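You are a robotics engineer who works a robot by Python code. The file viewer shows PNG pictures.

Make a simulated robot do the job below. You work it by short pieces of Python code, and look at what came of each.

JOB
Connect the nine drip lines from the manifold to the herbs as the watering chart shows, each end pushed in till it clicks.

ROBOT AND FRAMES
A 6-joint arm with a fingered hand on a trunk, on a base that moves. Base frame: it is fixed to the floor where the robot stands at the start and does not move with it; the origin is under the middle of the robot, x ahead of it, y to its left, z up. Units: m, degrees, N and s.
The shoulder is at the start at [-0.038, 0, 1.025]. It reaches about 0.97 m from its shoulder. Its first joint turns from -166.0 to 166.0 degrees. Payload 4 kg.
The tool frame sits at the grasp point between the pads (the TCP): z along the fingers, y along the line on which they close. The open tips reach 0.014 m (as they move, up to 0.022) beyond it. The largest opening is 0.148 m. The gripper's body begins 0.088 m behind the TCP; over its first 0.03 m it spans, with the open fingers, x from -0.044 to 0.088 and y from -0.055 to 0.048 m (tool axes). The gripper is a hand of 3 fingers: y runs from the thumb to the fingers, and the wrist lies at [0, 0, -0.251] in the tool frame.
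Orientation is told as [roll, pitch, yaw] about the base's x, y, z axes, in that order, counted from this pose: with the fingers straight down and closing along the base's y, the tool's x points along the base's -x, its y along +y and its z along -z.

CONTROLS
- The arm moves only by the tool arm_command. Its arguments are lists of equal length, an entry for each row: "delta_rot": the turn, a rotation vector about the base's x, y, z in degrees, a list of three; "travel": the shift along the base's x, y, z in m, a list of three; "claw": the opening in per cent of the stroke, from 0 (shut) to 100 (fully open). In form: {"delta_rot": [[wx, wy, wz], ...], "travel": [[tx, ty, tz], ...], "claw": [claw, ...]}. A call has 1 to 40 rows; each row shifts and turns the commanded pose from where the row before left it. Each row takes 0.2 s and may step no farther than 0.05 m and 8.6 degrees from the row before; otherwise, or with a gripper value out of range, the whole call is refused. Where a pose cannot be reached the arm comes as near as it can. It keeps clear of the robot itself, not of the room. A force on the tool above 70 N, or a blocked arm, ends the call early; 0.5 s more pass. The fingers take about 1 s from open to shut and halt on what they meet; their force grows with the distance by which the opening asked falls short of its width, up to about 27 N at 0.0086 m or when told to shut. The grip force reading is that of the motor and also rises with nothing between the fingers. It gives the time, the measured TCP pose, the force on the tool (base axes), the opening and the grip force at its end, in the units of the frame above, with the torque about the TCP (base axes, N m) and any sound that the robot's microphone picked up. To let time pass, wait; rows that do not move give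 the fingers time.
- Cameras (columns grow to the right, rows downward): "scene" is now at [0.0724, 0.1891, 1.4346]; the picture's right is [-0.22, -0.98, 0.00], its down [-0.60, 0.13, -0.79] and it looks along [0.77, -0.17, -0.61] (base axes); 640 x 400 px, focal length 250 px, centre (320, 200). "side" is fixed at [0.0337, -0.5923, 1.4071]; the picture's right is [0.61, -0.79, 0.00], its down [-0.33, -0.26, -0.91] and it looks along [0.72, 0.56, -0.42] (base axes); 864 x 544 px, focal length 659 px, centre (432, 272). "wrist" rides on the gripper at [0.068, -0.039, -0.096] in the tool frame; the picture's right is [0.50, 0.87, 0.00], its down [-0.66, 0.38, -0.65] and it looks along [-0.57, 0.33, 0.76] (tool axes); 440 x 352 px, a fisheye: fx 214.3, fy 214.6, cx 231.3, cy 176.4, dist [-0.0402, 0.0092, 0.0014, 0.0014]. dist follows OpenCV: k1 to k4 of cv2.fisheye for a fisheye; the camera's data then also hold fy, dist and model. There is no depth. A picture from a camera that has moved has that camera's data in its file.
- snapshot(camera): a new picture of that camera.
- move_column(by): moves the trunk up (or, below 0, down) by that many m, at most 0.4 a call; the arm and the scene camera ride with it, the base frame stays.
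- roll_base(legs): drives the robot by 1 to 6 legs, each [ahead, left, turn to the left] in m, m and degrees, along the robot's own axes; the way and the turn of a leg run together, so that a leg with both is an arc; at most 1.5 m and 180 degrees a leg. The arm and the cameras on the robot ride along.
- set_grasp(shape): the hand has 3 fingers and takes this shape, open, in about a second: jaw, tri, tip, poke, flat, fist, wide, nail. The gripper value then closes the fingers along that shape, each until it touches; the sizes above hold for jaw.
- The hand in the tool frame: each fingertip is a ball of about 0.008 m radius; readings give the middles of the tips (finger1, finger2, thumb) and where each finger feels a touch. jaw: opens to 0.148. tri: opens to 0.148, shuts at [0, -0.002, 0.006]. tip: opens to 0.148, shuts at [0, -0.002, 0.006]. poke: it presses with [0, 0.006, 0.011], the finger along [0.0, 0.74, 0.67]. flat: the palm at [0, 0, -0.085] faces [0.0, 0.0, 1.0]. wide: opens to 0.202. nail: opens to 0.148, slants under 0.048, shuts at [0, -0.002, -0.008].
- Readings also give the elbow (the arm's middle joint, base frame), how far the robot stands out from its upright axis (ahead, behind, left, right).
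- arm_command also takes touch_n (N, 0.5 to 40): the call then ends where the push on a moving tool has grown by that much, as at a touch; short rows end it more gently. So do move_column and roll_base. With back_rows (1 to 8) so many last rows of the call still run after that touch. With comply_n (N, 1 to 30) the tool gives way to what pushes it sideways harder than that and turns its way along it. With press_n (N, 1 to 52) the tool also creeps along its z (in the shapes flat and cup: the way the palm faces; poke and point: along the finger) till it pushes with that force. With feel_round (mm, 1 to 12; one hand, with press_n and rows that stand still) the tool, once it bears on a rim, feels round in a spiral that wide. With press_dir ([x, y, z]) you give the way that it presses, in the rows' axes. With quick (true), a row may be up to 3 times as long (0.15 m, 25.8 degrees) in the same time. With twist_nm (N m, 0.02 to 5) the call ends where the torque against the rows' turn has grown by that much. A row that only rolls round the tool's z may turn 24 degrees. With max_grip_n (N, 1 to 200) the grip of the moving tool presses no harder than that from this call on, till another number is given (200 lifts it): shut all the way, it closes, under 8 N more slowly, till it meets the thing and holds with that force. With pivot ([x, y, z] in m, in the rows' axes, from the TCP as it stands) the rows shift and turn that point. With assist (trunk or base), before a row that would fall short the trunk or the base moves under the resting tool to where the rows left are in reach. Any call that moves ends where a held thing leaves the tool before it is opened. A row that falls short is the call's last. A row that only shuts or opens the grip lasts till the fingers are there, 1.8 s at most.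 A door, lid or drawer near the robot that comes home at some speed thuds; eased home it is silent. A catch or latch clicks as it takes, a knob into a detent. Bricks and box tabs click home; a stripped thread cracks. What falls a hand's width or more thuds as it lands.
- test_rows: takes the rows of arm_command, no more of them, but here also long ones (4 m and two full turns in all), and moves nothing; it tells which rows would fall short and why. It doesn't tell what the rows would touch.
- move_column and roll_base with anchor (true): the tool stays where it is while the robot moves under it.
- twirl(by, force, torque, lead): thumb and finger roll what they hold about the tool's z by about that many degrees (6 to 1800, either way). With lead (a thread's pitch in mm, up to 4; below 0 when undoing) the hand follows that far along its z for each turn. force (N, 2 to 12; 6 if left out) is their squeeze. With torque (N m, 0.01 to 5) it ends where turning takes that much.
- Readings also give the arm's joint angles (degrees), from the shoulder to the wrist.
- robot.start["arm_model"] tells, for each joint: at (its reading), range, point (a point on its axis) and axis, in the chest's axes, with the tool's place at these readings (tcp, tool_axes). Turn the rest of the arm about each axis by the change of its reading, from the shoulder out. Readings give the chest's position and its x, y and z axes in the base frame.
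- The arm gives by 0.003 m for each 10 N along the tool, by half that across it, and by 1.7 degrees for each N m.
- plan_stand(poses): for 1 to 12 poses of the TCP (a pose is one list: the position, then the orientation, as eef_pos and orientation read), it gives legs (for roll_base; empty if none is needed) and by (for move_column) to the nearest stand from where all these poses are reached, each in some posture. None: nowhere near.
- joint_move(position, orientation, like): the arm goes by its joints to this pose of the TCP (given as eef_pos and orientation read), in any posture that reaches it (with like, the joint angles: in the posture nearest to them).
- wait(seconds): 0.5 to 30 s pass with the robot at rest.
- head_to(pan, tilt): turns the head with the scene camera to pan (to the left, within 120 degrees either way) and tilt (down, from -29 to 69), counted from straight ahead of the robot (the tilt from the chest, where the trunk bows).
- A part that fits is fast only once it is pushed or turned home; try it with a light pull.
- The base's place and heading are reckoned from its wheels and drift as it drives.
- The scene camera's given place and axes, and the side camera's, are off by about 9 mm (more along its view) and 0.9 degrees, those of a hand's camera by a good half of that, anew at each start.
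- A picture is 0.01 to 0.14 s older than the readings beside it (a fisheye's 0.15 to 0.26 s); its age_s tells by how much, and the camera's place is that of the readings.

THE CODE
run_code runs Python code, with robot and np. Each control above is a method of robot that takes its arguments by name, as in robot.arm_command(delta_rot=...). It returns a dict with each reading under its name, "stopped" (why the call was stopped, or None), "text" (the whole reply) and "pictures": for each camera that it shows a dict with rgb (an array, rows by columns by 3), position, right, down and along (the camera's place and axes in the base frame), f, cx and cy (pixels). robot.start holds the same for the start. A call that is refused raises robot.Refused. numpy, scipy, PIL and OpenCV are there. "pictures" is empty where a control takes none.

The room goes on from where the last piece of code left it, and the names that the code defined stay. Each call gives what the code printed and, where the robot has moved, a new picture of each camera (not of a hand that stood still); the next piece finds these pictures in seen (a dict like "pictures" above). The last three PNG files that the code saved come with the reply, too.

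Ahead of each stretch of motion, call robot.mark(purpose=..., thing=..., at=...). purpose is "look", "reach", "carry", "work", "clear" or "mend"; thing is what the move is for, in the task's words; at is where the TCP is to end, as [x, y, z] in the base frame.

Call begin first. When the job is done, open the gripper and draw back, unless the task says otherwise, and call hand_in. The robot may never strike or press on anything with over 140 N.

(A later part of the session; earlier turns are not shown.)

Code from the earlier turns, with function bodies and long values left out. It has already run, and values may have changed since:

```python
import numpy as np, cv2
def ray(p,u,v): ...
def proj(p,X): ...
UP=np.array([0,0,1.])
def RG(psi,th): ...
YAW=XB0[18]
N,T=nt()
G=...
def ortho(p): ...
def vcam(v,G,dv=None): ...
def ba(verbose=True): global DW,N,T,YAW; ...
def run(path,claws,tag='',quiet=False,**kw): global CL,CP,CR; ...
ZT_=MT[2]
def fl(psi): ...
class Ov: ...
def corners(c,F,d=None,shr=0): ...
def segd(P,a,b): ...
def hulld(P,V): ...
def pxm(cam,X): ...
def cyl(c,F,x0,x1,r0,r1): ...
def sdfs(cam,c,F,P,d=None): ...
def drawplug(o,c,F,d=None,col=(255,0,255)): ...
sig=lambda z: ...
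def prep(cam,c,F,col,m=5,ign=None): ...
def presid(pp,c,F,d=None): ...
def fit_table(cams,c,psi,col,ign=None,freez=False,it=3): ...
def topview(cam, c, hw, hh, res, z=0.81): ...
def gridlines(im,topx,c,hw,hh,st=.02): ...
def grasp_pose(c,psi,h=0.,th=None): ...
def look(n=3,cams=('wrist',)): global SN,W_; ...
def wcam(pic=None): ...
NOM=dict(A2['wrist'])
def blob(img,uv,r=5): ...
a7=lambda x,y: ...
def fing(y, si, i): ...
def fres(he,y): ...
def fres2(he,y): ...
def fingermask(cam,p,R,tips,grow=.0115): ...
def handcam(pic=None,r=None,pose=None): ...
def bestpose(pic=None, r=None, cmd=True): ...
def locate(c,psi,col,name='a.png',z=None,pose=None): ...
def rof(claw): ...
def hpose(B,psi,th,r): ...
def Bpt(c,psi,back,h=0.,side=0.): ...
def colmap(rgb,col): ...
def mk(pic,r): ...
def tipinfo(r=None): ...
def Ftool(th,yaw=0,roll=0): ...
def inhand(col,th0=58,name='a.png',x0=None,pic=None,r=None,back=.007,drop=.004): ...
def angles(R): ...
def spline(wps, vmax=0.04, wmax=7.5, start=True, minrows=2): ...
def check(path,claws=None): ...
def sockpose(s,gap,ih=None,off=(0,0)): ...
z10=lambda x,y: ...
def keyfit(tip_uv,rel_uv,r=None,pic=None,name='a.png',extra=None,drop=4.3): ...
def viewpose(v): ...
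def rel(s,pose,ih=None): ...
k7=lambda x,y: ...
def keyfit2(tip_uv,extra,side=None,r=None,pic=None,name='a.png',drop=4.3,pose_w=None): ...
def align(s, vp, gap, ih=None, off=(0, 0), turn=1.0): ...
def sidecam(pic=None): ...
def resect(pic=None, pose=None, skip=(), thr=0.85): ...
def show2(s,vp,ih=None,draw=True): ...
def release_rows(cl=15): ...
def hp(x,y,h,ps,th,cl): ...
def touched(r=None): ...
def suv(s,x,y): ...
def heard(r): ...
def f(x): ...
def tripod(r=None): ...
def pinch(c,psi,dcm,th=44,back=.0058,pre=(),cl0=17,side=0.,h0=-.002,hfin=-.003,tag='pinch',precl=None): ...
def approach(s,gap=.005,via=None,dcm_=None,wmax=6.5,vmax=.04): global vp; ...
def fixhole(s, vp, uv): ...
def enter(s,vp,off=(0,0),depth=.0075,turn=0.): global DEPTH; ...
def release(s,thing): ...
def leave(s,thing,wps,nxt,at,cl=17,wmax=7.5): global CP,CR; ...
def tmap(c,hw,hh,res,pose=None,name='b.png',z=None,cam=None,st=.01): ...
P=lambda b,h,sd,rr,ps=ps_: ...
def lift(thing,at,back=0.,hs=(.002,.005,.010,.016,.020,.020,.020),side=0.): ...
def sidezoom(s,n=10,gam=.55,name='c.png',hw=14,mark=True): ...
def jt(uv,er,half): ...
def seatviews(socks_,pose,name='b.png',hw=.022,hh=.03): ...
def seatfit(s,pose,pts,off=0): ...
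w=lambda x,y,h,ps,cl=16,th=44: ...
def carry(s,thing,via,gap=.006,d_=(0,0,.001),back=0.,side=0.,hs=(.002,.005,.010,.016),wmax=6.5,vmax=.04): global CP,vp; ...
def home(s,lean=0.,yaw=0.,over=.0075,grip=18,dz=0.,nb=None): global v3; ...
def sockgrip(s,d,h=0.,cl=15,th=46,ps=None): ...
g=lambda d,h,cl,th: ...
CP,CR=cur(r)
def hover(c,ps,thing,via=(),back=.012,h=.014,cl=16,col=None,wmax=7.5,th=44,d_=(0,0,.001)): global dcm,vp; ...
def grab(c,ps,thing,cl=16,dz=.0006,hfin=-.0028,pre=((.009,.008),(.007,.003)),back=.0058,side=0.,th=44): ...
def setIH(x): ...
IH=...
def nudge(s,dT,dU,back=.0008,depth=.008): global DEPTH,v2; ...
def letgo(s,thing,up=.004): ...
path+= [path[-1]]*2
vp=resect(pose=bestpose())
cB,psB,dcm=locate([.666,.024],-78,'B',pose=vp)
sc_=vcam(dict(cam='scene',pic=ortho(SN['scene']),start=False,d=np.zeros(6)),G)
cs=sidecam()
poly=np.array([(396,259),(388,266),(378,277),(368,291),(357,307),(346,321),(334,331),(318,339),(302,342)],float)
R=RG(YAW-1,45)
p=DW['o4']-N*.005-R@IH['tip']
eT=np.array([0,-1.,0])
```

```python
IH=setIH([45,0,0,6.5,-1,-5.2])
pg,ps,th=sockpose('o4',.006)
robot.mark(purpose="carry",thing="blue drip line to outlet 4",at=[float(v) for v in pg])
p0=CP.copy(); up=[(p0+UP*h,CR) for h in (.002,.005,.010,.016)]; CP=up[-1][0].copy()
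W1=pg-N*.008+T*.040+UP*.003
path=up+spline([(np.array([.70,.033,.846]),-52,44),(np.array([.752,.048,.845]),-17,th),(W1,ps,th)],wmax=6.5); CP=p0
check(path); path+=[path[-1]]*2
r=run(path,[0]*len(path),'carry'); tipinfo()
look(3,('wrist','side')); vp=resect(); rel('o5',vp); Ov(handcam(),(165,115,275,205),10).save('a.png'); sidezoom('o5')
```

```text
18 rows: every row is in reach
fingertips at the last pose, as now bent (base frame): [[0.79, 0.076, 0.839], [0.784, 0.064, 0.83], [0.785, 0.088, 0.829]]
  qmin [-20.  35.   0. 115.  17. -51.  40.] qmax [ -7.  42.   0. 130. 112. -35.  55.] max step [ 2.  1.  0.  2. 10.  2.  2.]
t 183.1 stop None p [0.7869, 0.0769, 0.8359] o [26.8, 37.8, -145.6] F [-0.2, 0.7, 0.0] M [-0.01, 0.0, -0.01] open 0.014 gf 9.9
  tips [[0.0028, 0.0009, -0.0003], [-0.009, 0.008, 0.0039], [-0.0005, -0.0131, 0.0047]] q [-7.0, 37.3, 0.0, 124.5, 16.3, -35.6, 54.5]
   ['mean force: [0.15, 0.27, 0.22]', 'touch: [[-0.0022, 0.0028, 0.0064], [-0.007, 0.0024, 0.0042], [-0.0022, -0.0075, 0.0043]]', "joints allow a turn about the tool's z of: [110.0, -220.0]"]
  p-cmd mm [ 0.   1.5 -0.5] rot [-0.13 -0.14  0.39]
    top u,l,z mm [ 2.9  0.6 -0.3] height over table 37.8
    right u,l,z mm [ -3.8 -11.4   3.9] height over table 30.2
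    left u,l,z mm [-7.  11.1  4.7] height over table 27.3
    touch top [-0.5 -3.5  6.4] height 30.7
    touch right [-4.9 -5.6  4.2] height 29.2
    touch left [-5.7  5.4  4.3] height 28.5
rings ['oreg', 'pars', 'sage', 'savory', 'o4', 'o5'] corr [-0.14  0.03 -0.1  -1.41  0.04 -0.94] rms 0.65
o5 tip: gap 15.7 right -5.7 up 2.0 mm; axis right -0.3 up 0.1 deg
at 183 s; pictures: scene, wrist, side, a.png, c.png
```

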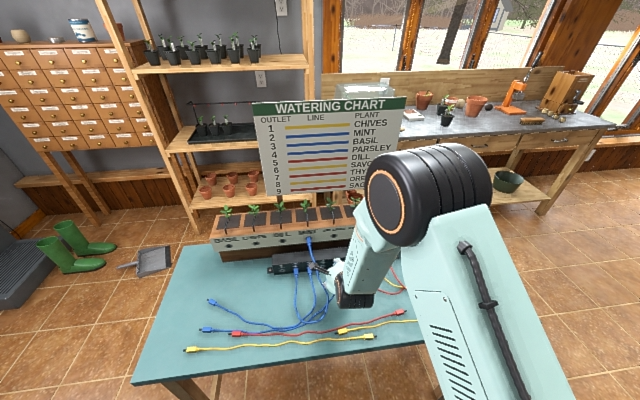

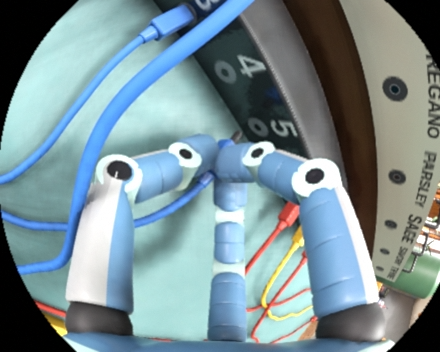

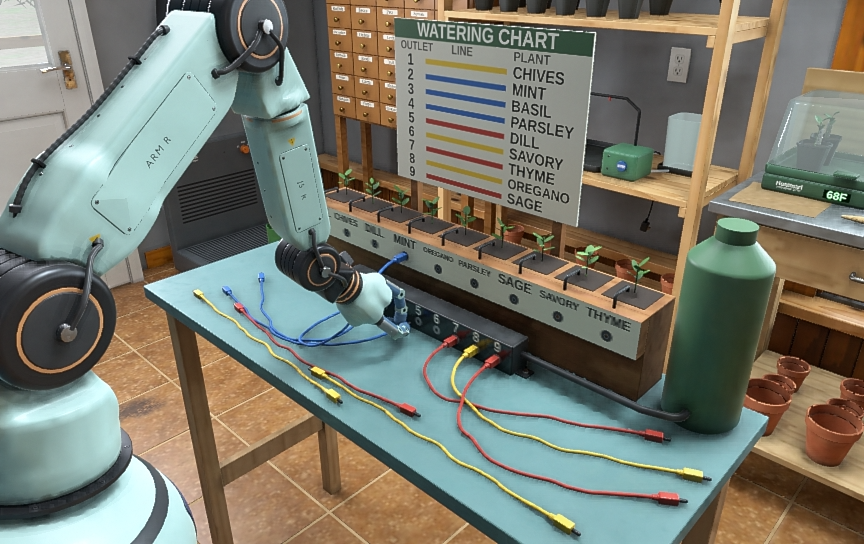

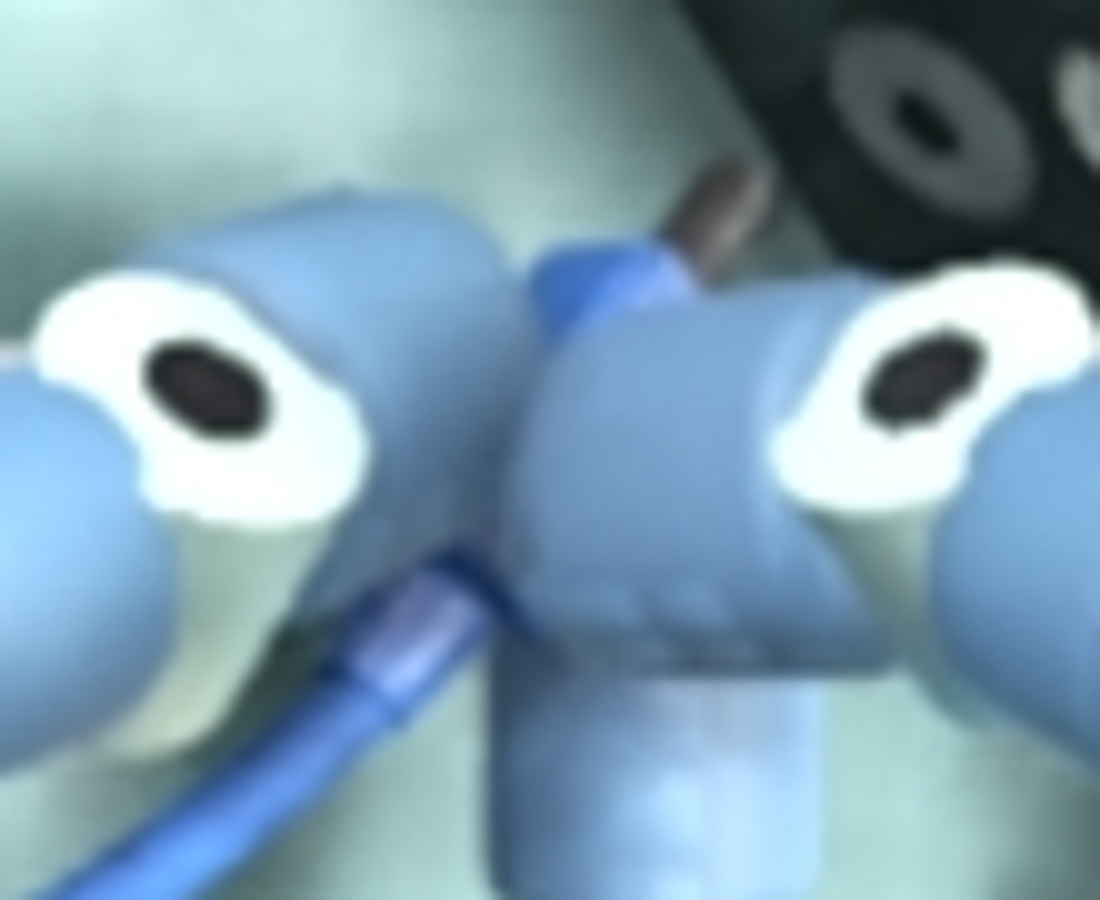

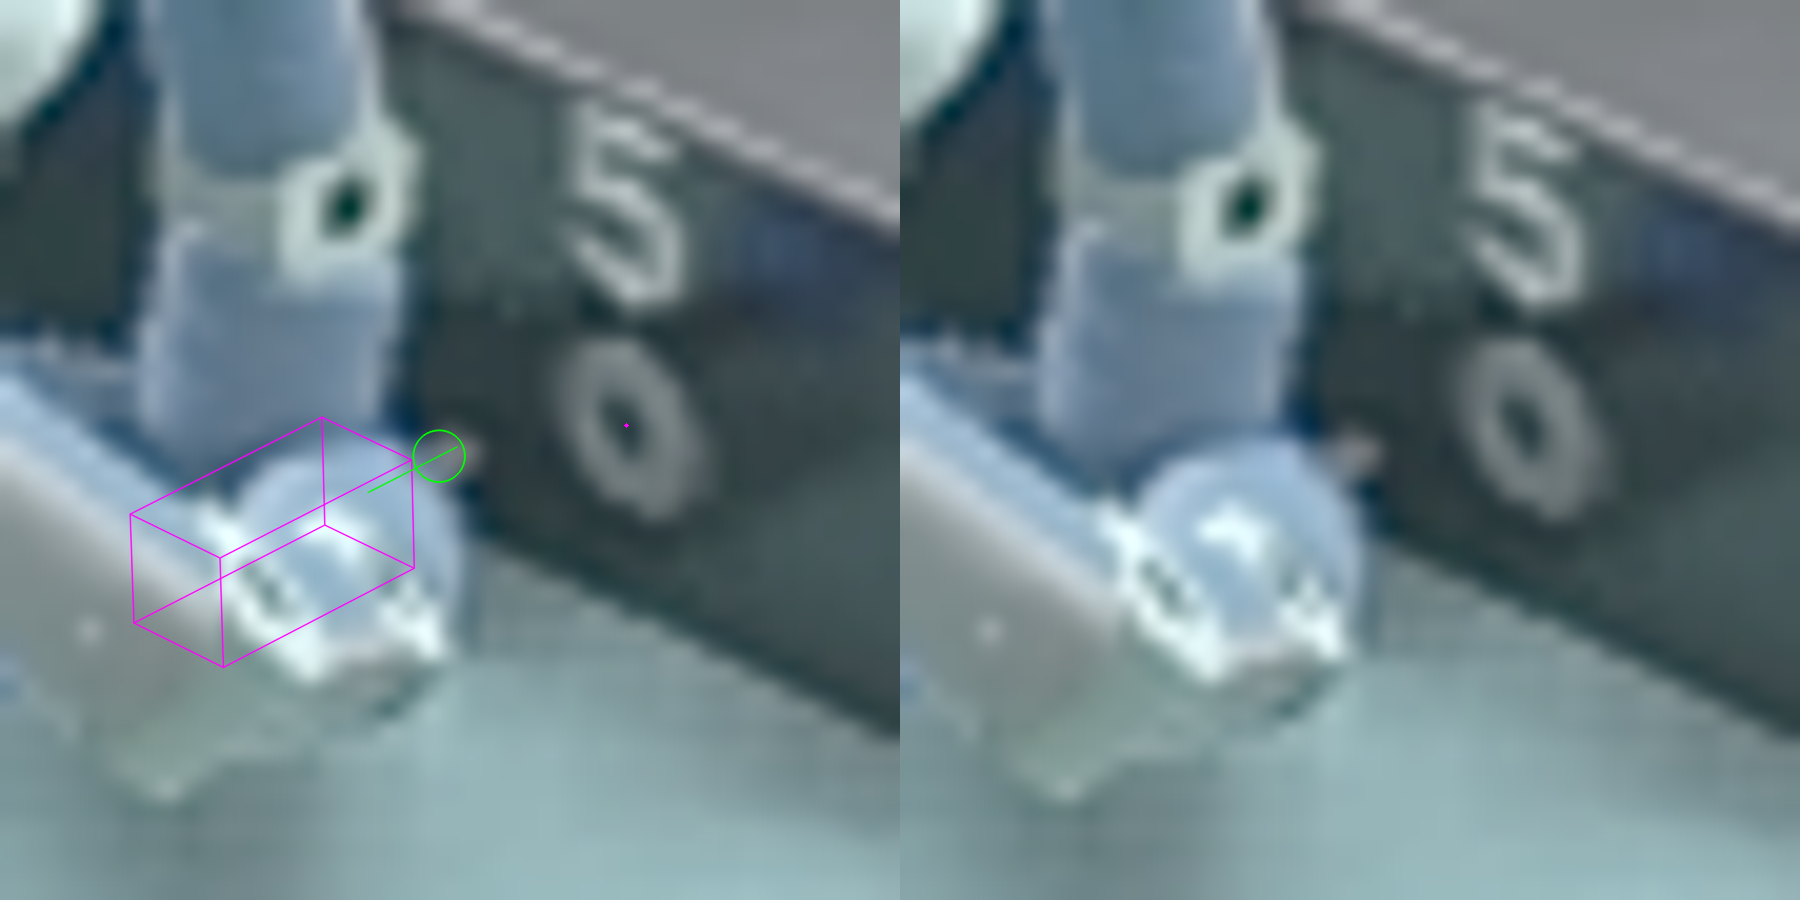

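```python
IH=keyfit2(z10(738,193),[((1,1,1),z10(655,254)),((1,1,-1),z10(555,254)),((-1,-1,1),z10(545,630)),((-1,1,1),z10(452,545))],side=suv('o5',1355,452),pose_w=vp,drop=5,name='a.png')
rel('o4',vp)
pg,Rg=align('o4',vp,.006,turn=.7); print(angles(Rg))
ps,th=angles(Rg); path=spline([(pg-N*.006+T*.012+UP*.001,ps,th),(pg,ps,th)],vmax=.015); path=[(p,R) for p,R in path]; path+=[path[-1]]*2
r=run(path,[0]*len(path),'carry'); tipinfo()
look(3,('wrist','side')); vp=resect(); rel('o4',vp); show2('o4',vp); sidezoom('o4')
```

```text
in hand: th,yaw,roll,fwd,left,up [48.3  3.2 -2.4  7.6 -1.  -5.8] sd [1.3 1.  3.4 0.3 0.4 0.7] res [ 0.   0.5 -2.1  0.9  0.7 -1.1  0.8 -0.8  0.6  1.4 -0.8 -1.3 -0.1  0.6 -0.3  0.1 -0.7 -0.6] tip u,l,z [10.6  0.3 31. ]
o4 tip: gap 14.3 right 37.2 up 0.1 mm; axis right -3.5 up -3.2 deg
(np.float64(-7.774063654982058), np.float64(47.23819007584764))
t 184.6 stop None p [0.7972, 0.1134, 0.8352] o [28.8, 39.5, -146.9] F [-0.8, 0.5, -0.7] M [-0.01, 0.01, 0.03] open 0.0139 gf 10.4
  tips [[0.0028, 0.0009, -0.0003], [-0.0087, 0.0098, 0.0045], [-0.0005, -0.0131, 0.0047]] q [-13.3, 39.5, 0.0, 121.5, 27.9, -38.3, 50.4]
   ['mean force: [0.05, -0.31, -0.69]', 'touch: [[-0.0018, 0.003, 0.0055], [-0.0067, 0.0045, 0.0032], [-0.0025, -0.0067, 0.0052]]', "joints allow a turn about the tool's z of: [120.0, -220.0]"]
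  p-cmd mm [-1.1  0.4  0.1] rot [-0.25 -0.18  0.24]
    top u,l,z mm [ 2.9  0.6 -0.3] height over table 37.2
    right u,l,z mm [ -2.6 -12.8   4.5] height over table 30.0
    left u,l,z mm [-7.  11.1  4.7] height over table 26.5
    touch top [-0.1 -3.5  5.5] height 31.2
    touch right [-3.6 -7.2  3.2] height 30.1
    touch left [-5.5  4.6  5.2] height 27.3
rings ['oreg', 'pars', 'sage', 'savory', 'thyme'] corr [-0.14  0.03 -0.01 -0.06 -0.09 -0.32] rms 0.32
o4 tip: gap 5.7 right 0.1 up 0.3 mm; axis right -1.0 up -0.9 deg
wrist origin (185, 95) x10; side origin (np.int64(370), np.int64(292)) x20 from column 900
at 185 s; pictures: scene, wrist, side, a.png, b.png, c.png
```

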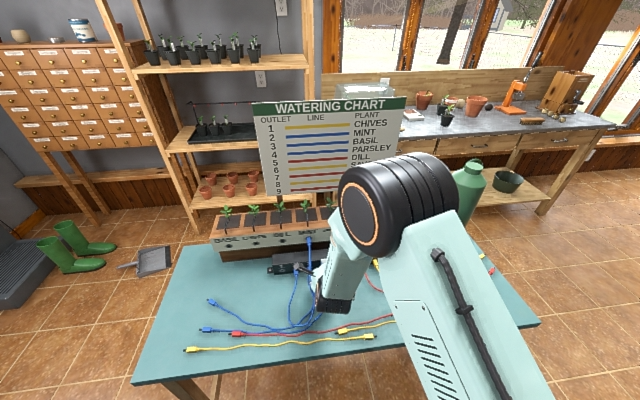

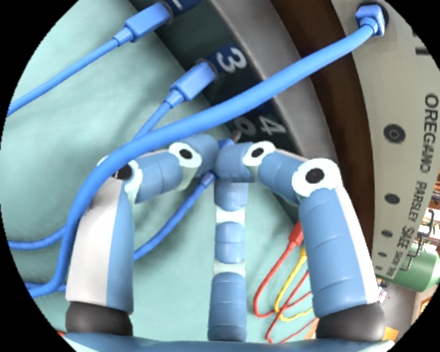

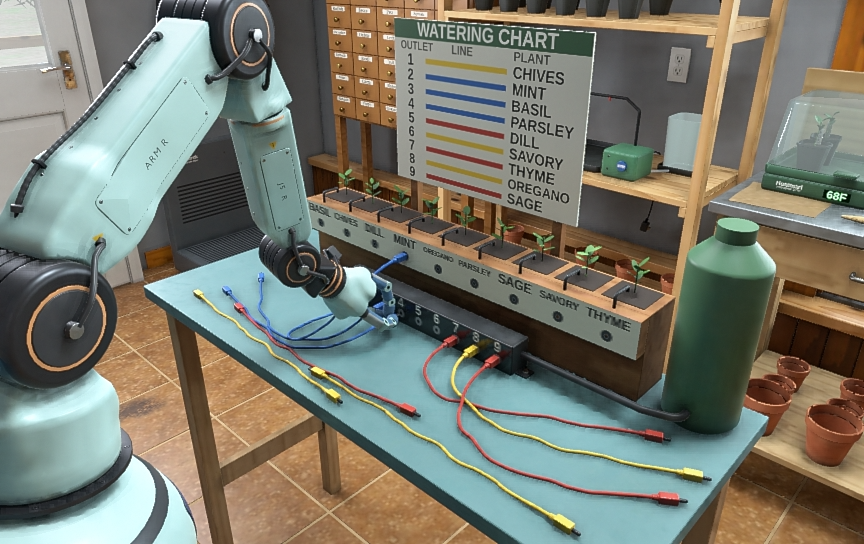

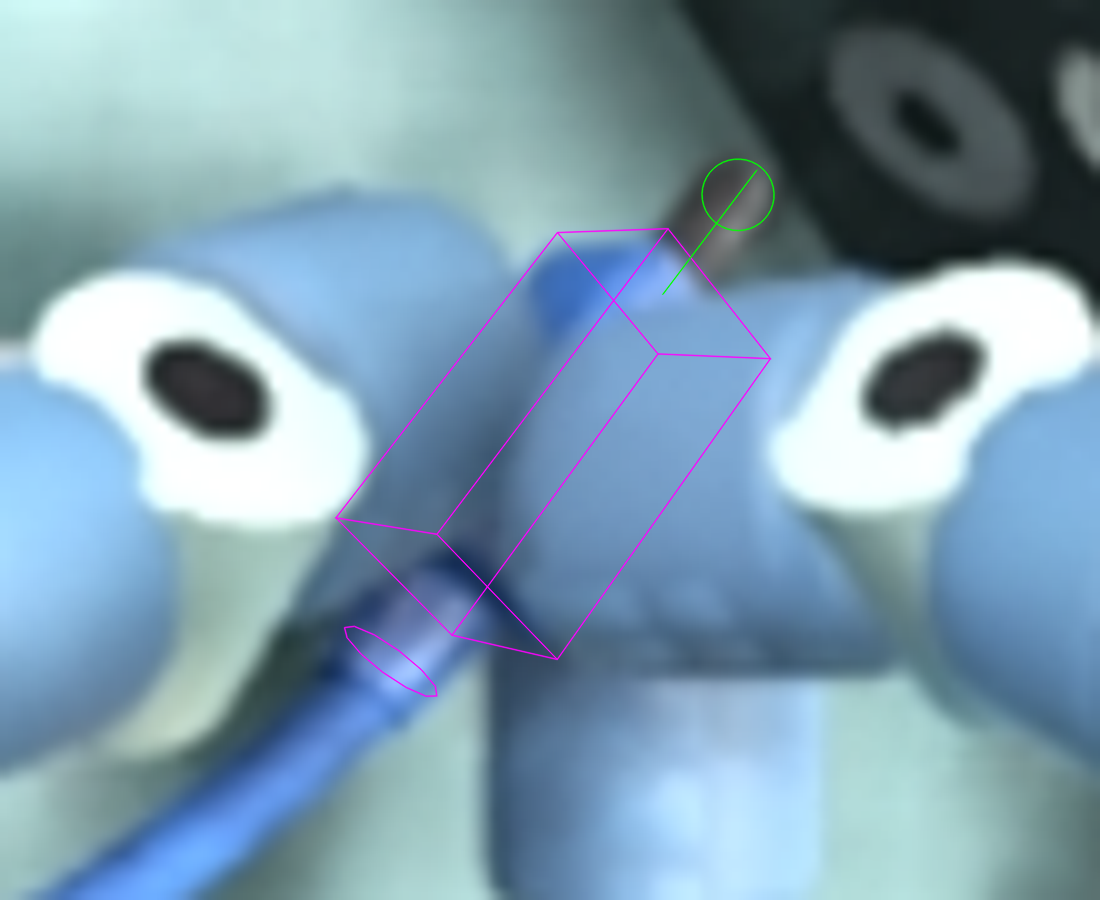

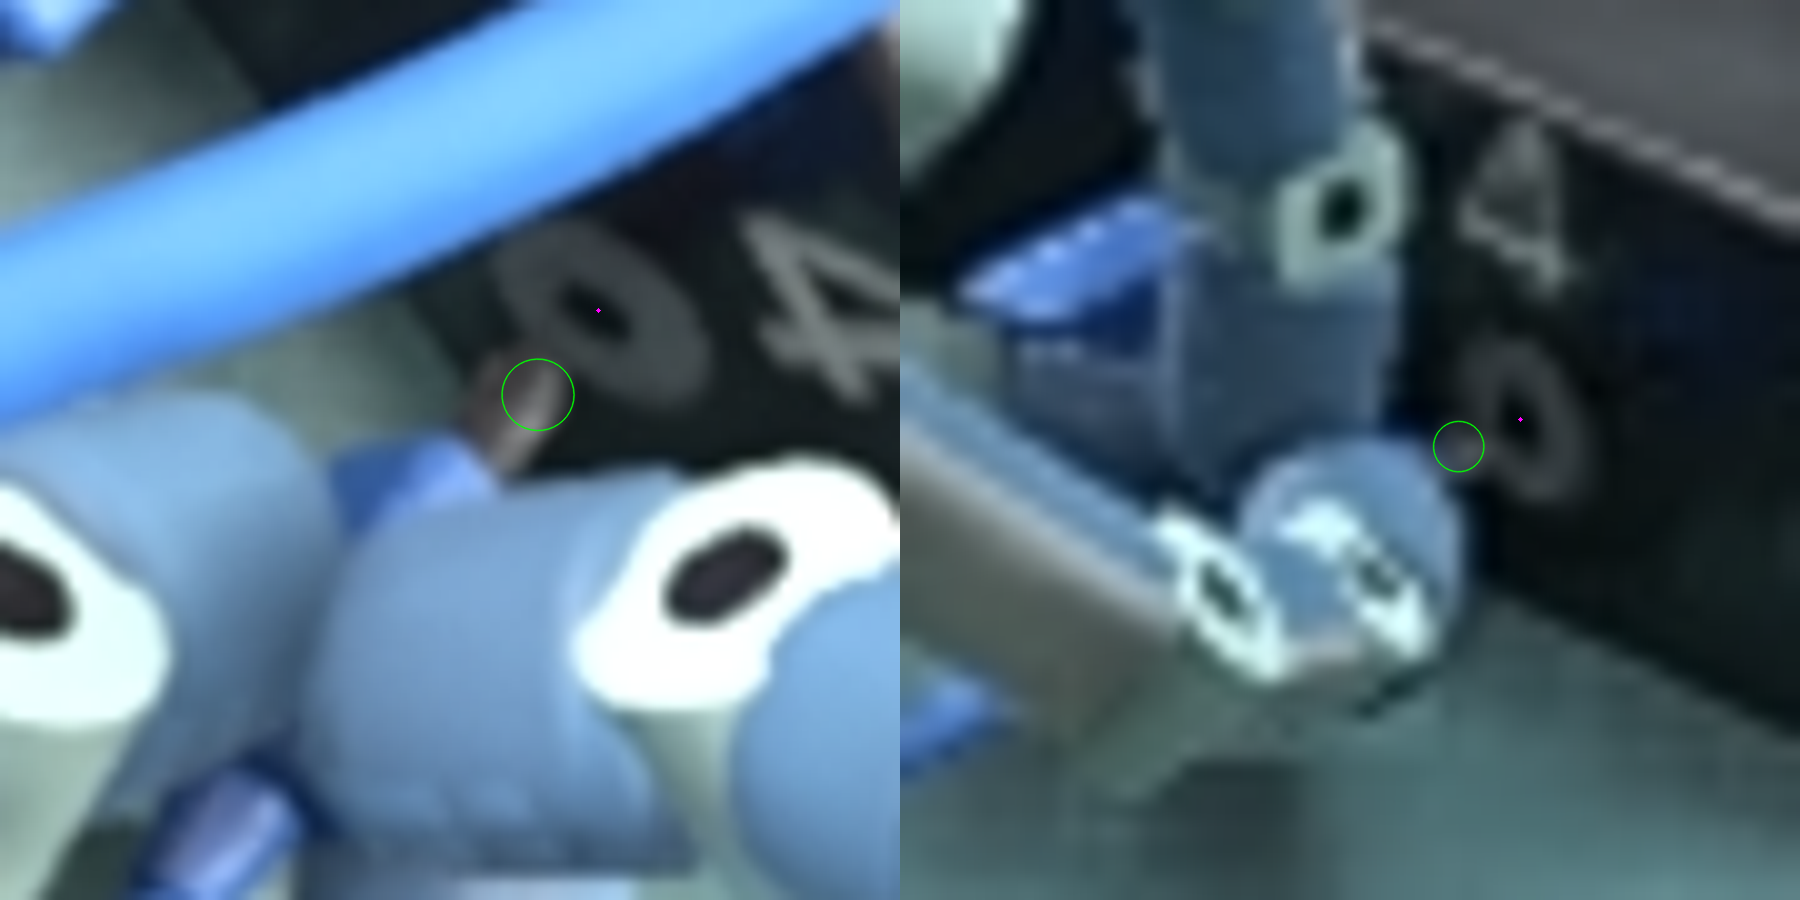

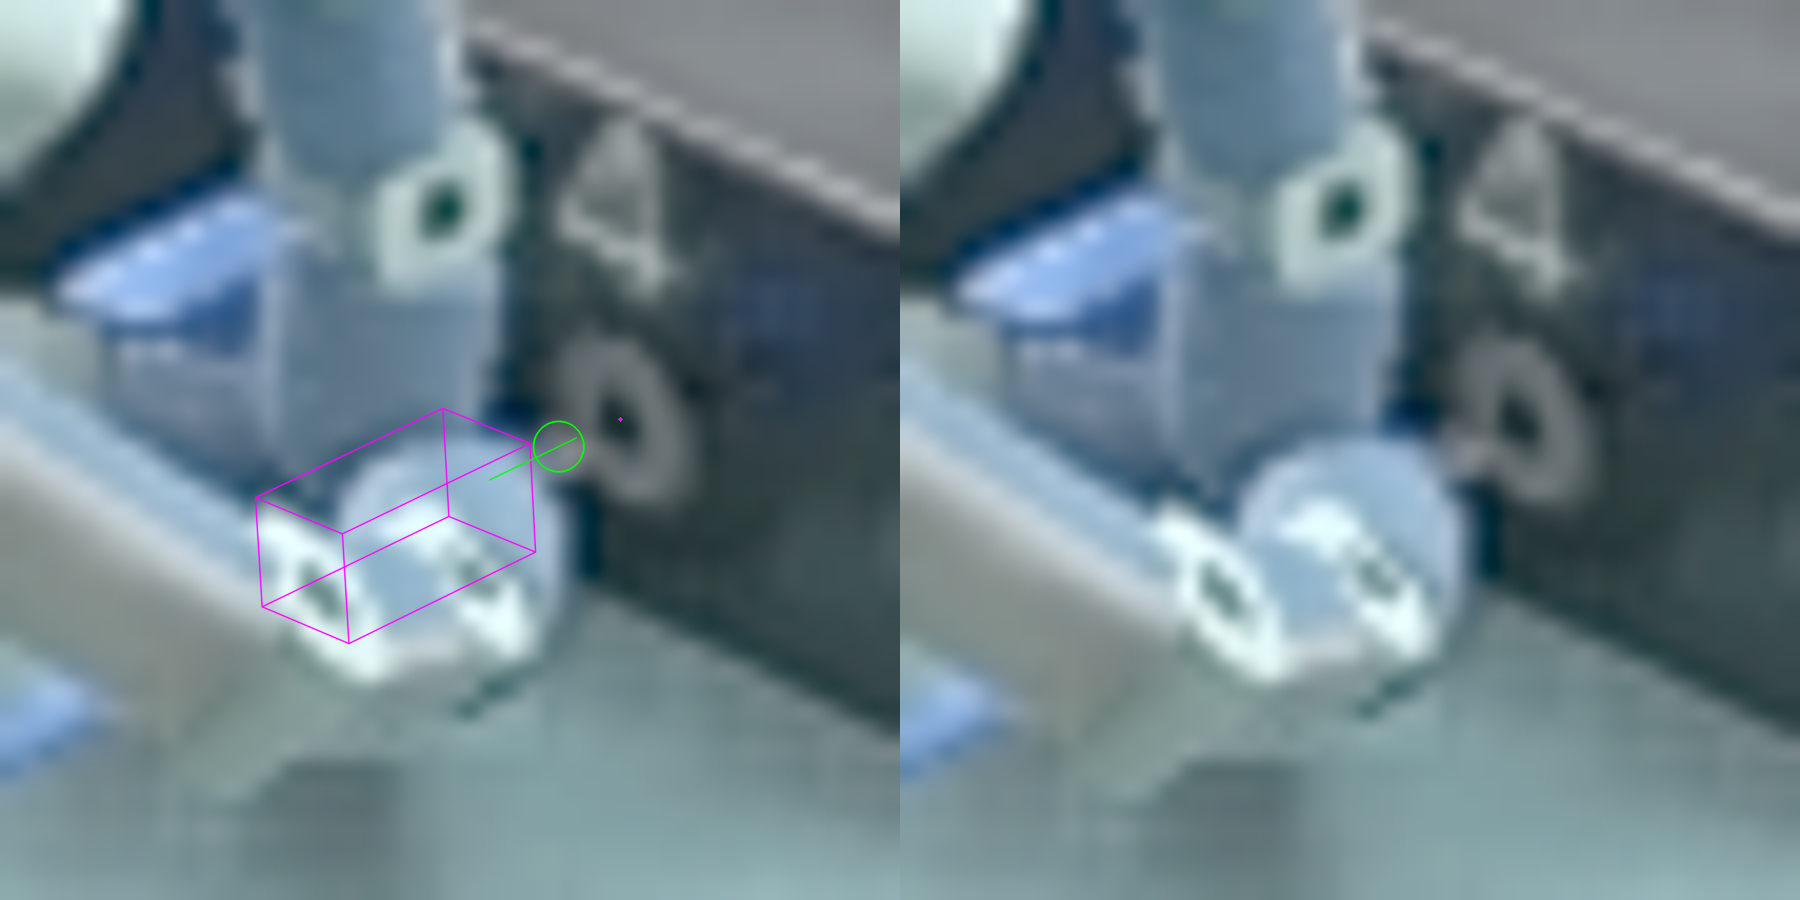

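```python
vp=fixhole('o4',vp,z10(796,112))
IH=keyfit2(z10(721,185),[((1,1,1),z10(648,249)),((1,1,-1),z10(558,257)),((-1,-1,1),z10(555,632)),((-1,1,1),z10(465,545))],side=suv('o4',1468,453),pose_w=vp,drop=5.5,name='c.png')
rel('o4',vp)
```

```text
hole shift mm [ 0.15 -0.03  0.12]
in hand: th,yaw,roll,fwd,left,up [50.9  5.3 -1.9  7.6 -0.9 -6.2] sd [1.2 1.  3.4 0.4 0.4 0.7] res [ 0.2  0.6 -1.   0.4  0.6 -1.  -0.6 -1.1  0.9  1.  -0.9 -0.9  0.   1.1 -0.2  0.1 -0.4 -0.5] tip u,l,z [ 9.6  0.8 32.1]
o4 tip: gap 5.3 right -0.3 up -1.1 mm; axis right -3.0 up -3.4 deg
at 185 s; pictures: c.png
```

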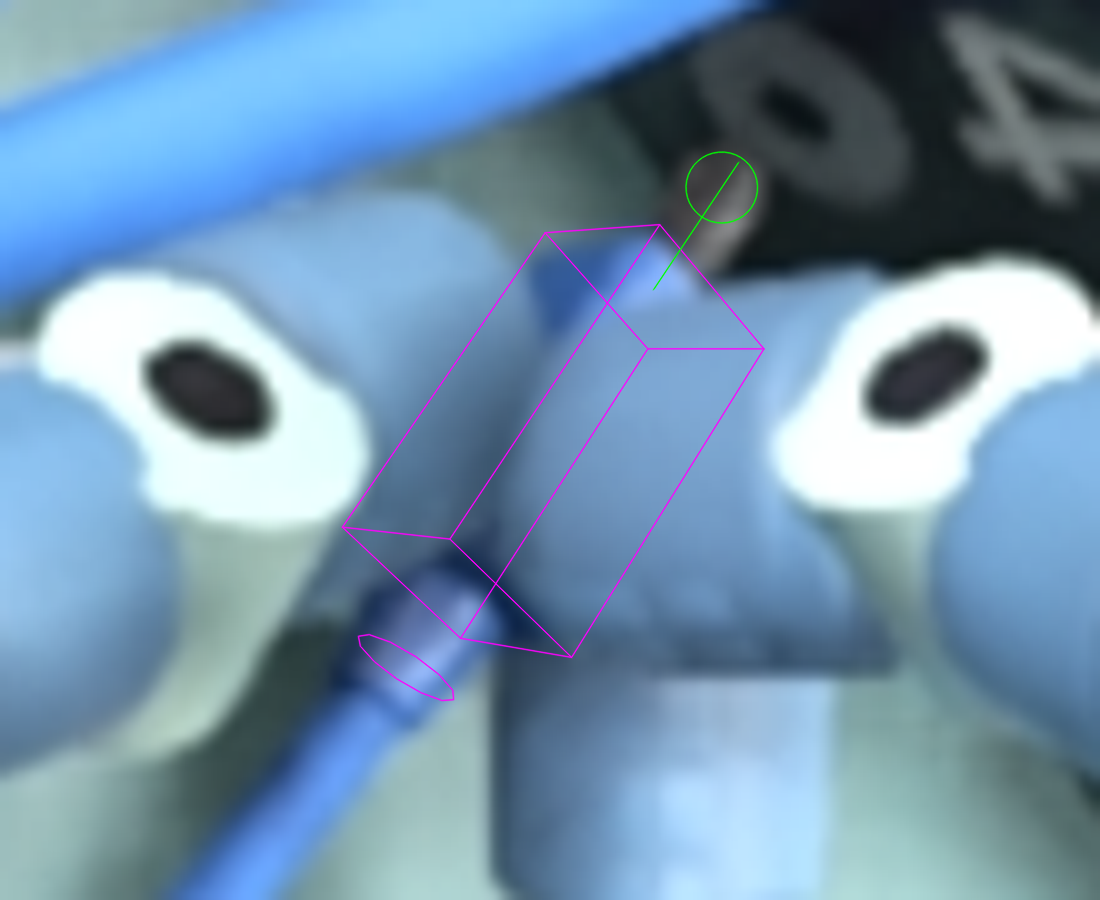

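```python
robot.mark(purpose="work",thing="blue drip line into outlet 4",at=[float(v) for v in vp[0]+N*.0165])
v2=enter('o4',vp,off=(.0001,.0003))
```

```text
t 186.6 stop stopped in row 6: the force on the tool changed by as much as was asked; the commanded pose now lies on the row's line, as far along as the tool got p [0.8066, 0.1121, 0.8369] o [28.7, 39.5, -146.9] F [-1.4, 0.1, 0.4] M [0.0, 0.05, 0.04] open 0.014 gf 10.1
  tips [[0.0028, 0.0009, -0.0003], [-0.0087, 0.0098, 0.0045], [-0.0005, -0.0131, 0.0047]] q [-12.8, 39.6, 0.0, 119.8, 28.2, -36.7, 49.4]
   ['touch: [[-0.0021, 0.0024, 0.0066], [-0.0072, 0.0038, 0.0039], [-0.0015, -0.0065, 0.0046]]', "joints allow a turn about the tool's z of: [120.0, -220.0]", "stopped in row 6: the force on the tool changed by as much as was asked; the commanded pose now lies on the row's line, as far along as the tool got"]
  p-cmd mm [-4.4  0.7  0.5] rot [-0.18 -0.14  0.31]
    top u,l,z mm [ 2.9  0.6 -0.3] height over table 38.9
    right u,l,z mm [ -2.6 -12.8   4.5] height over table 31.7
    left u,l,z mm [-7.  11.1  4.7] height over table 28.2
    touch top [-0.6 -3.1  6.6] height 31.7
    touch right [-4.3 -6.9  3.9] height 30.8
    touch left [-4.5  4.9  4.6] height 30.1
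rings ['oreg', 'pars', 'sage', 'savory'] corr [-0.19  0.01 -0.01 -0.03  0.14 -0.03] rms 0.39
o4 tip: gap -4.5 right 0.2 up 1.3 mm; axis right -3.1 up -3.4 deg
at 187 s; pictures: scene, wrist, side, a.png
```

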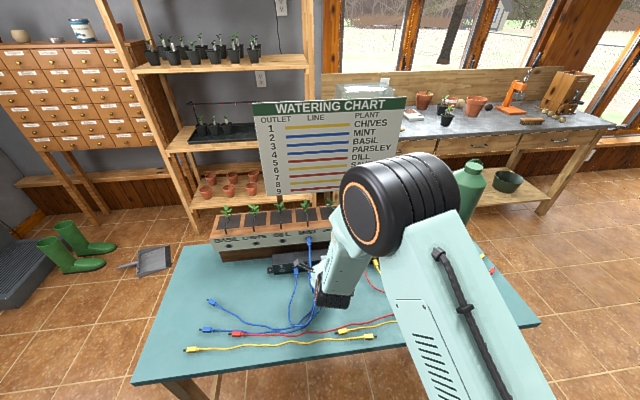

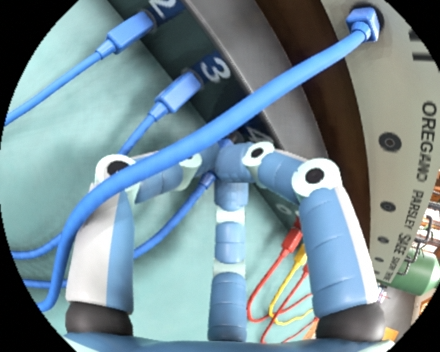

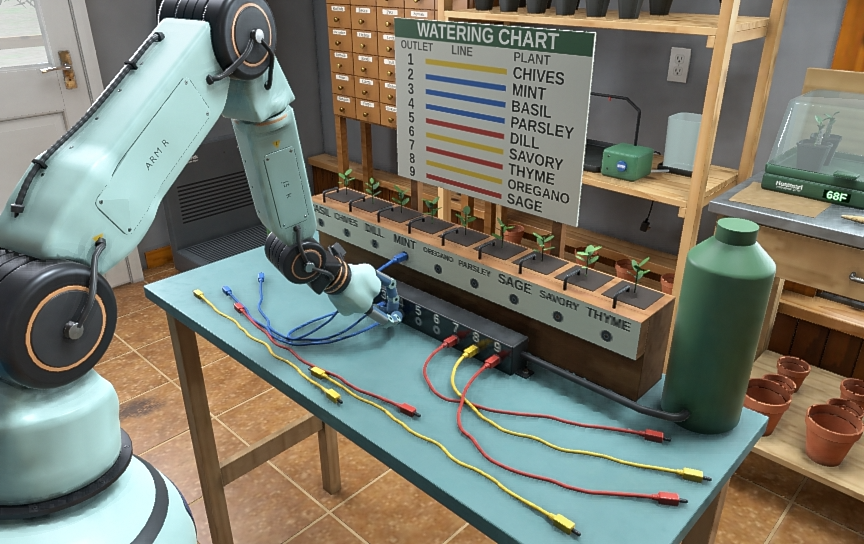

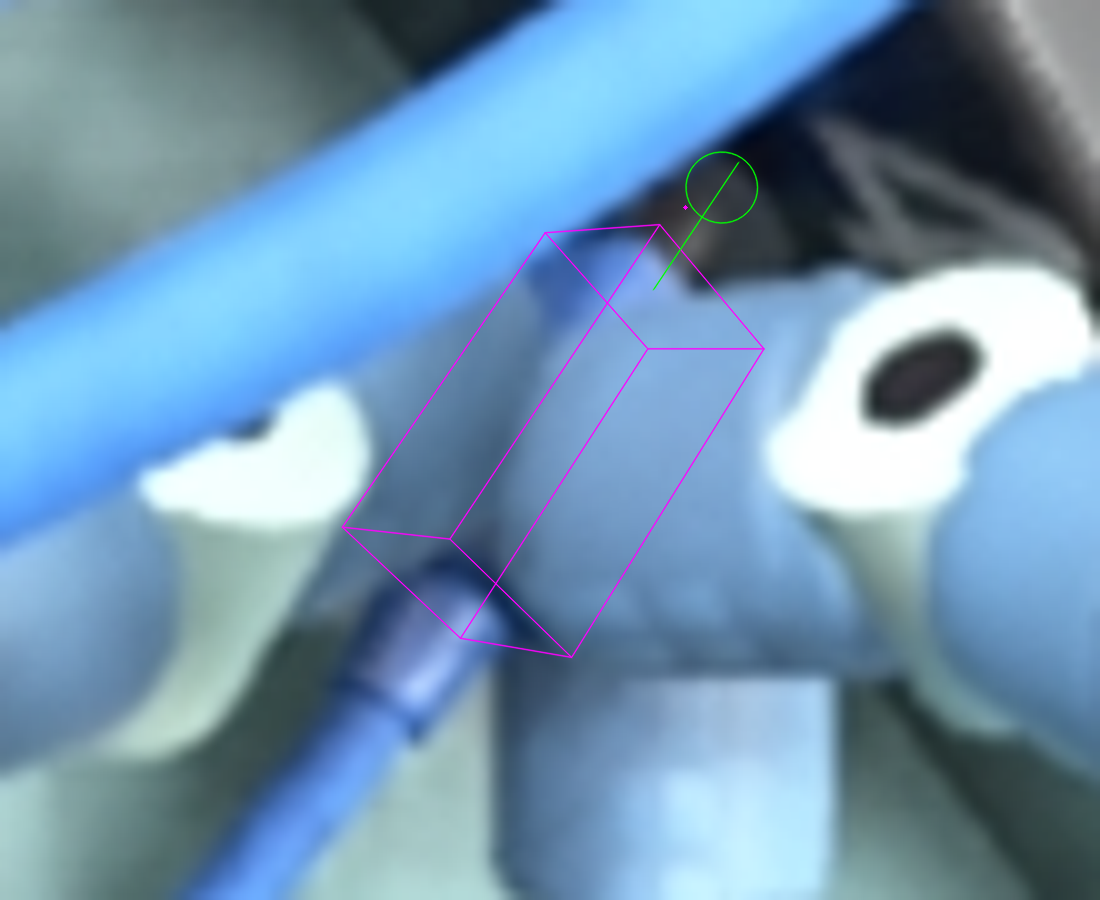

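```python
h=home('o4',lean=3.5,yaw=-3,dz=-.0004,grip=16,over=.007,nb=['o3'])
```

```text
t 188.1 stop None p [0.8163, 0.1131, 0.8356] o [31.5, 42.3, -148.0] F [-7.1, 1.6, 2.1] M [0.03, 0.03, -0.03] open 0.0103 gf 16.4
  tips [[-0.0012, 0.0006, -0.0008], [-0.0054, 0.0097, 0.0042], [0.0002, -0.0093, 0.0041]] q [-14.1, 41.7, 0.0, 118.4, 31.4, -41.3, 50.0]
   ['touch: [-, [-0.0035, 0.0054, 0.0072], [-0.0021, -0.0044, 0.0059]]', "joints allow a turn about the tool's z of: [120.0, -220.0]"]
  p-cmd mm [-3.2  1.2  0.3] rot [ 0.05 -0.02  0.07]
    top u,l,z mm [-0.7 -1.1 -0.8] height over table 35.2
    right u,l,z mm [  0.2 -11.1   4.2] height over table 32.8
    left u,l,z mm [-4.5  8.2  4.1] height over table 29.3
    touch right [-0.3 -6.4  7.2] height 30.5
    touch left [-4.   2.8  5.9] height 28.5
HEARD False
rings ['oreg', 'pars', 'sage', 'savory'] corr [-0.16  0.    0.01 -0.33 -0.32 -0.09] rms 0.38
o4 tip: gap -14.4 right 0.1 up 2.3 mm; axis right -0.2 up 0.1 deg
at 188 s; pictures: scene, wrist, side, b.png
```

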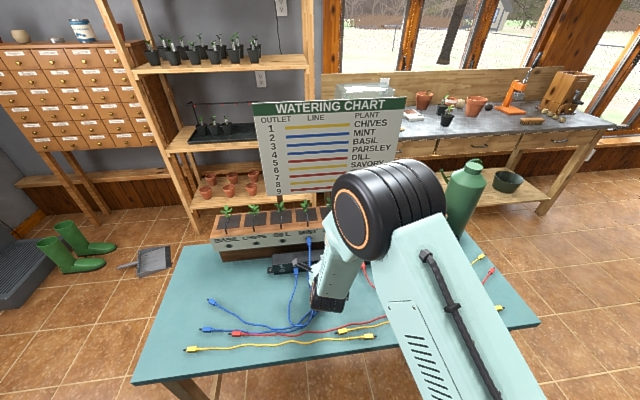

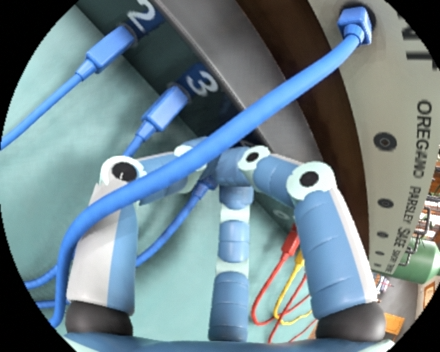

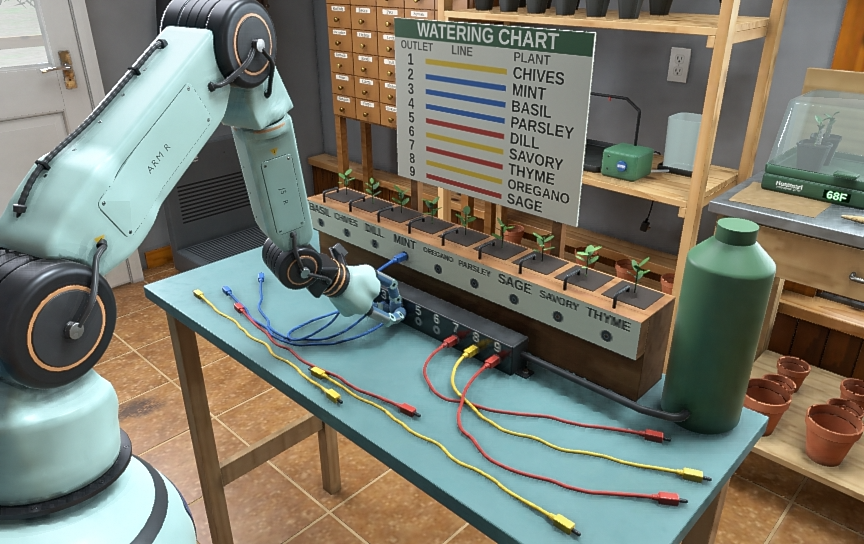

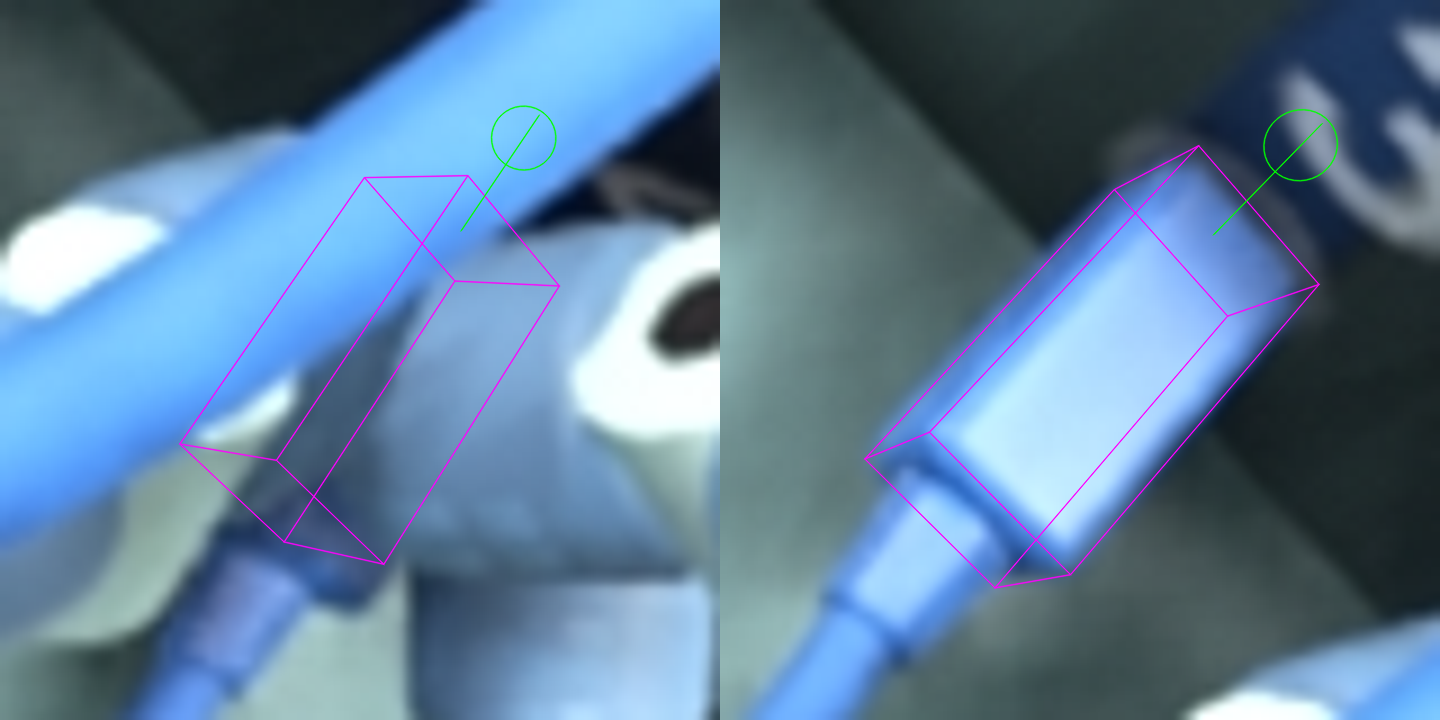

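```python
robot.mark(purpose="mend",thing="blue drip line in outlet 4",at=[float(v) for v in DW['o4']-N*.016+UP*.0125])
def regrip(s,d,ztcp,th=52,lat=0.,grip=13,ps=None):
    ps=YAW if ps is None else ps
    g=hpose(DW[s]-N*d+T*lat,ps,th,.0135); g=(np.r_[g[0][:2],ztcp],g[1]); p0=CP.copy()
    path=[(p0-N*.004,CR),(p0+(g[0]-p0)*.8-N*.002,g[1]),(g[0]-N*.001+UP*.0007,g[1]),g,g,g,g]
    r=run(path,[9,12,12,6,0,0,0],'regrip',max_grip_n=grip); tipinfo(); print(heard(r))
    global vp
    look(3,('wrist','side')); vp=resect(); seatviews([s],vp); 
regrip('o4',.0215,.8332)
```

```text
t 189.7 stop None p [0.8102, 0.113, 0.8335] o [32.5, 43.2, -142.3] F [0.0, 0.4, 1.1] M [0.02, -0.03, -0.01] open 0.0115 gf 9.2
  tips [[0.003, 0.0013, 0.0012], [-0.0096, 0.0084, 0.0046], [-0.0003, -0.0134, 0.005]] q [-12.1, 41.9, 0.0, 121.1, 21.5, -44.1, 54.0]
   ['mean force: [-0.34, 0.06, 0.64]', 'touch: [[0.0014, 0.0002, 0.0093], [-0.0072, 0.0042, 0.0047], [-0.0019, -0.0085, 0.0048]]', "joints allow a turn about the tool's z of: [120.0, -220.0]"]
  p-cmd mm [-0.1  1.2  0.3] rot [ 0.17 -0.08 -0.02]
    top u,l,z mm [3.2 0.4 1.2] height over table 35.0
    right u,l,z mm [ -4.1 -12.1   4.6] height over table 27.1
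    left u,l,z mm [-7.  11.5  5. ] height over table 24.7
    touch top [1.3 0.5 9.3] height 28.5
    touch right [-4.1 -7.2  4.7] height 27.0
    touch left [-5.9  6.4  4.8] height 25.6
False
rings ['oreg', 'pars', 'sage'] corr [-0.11 -0.   -0.02 -0.45 -0.45 -0.14] rms 0.41
at 190 s; pictures: scene, wrist, side, b.png
```

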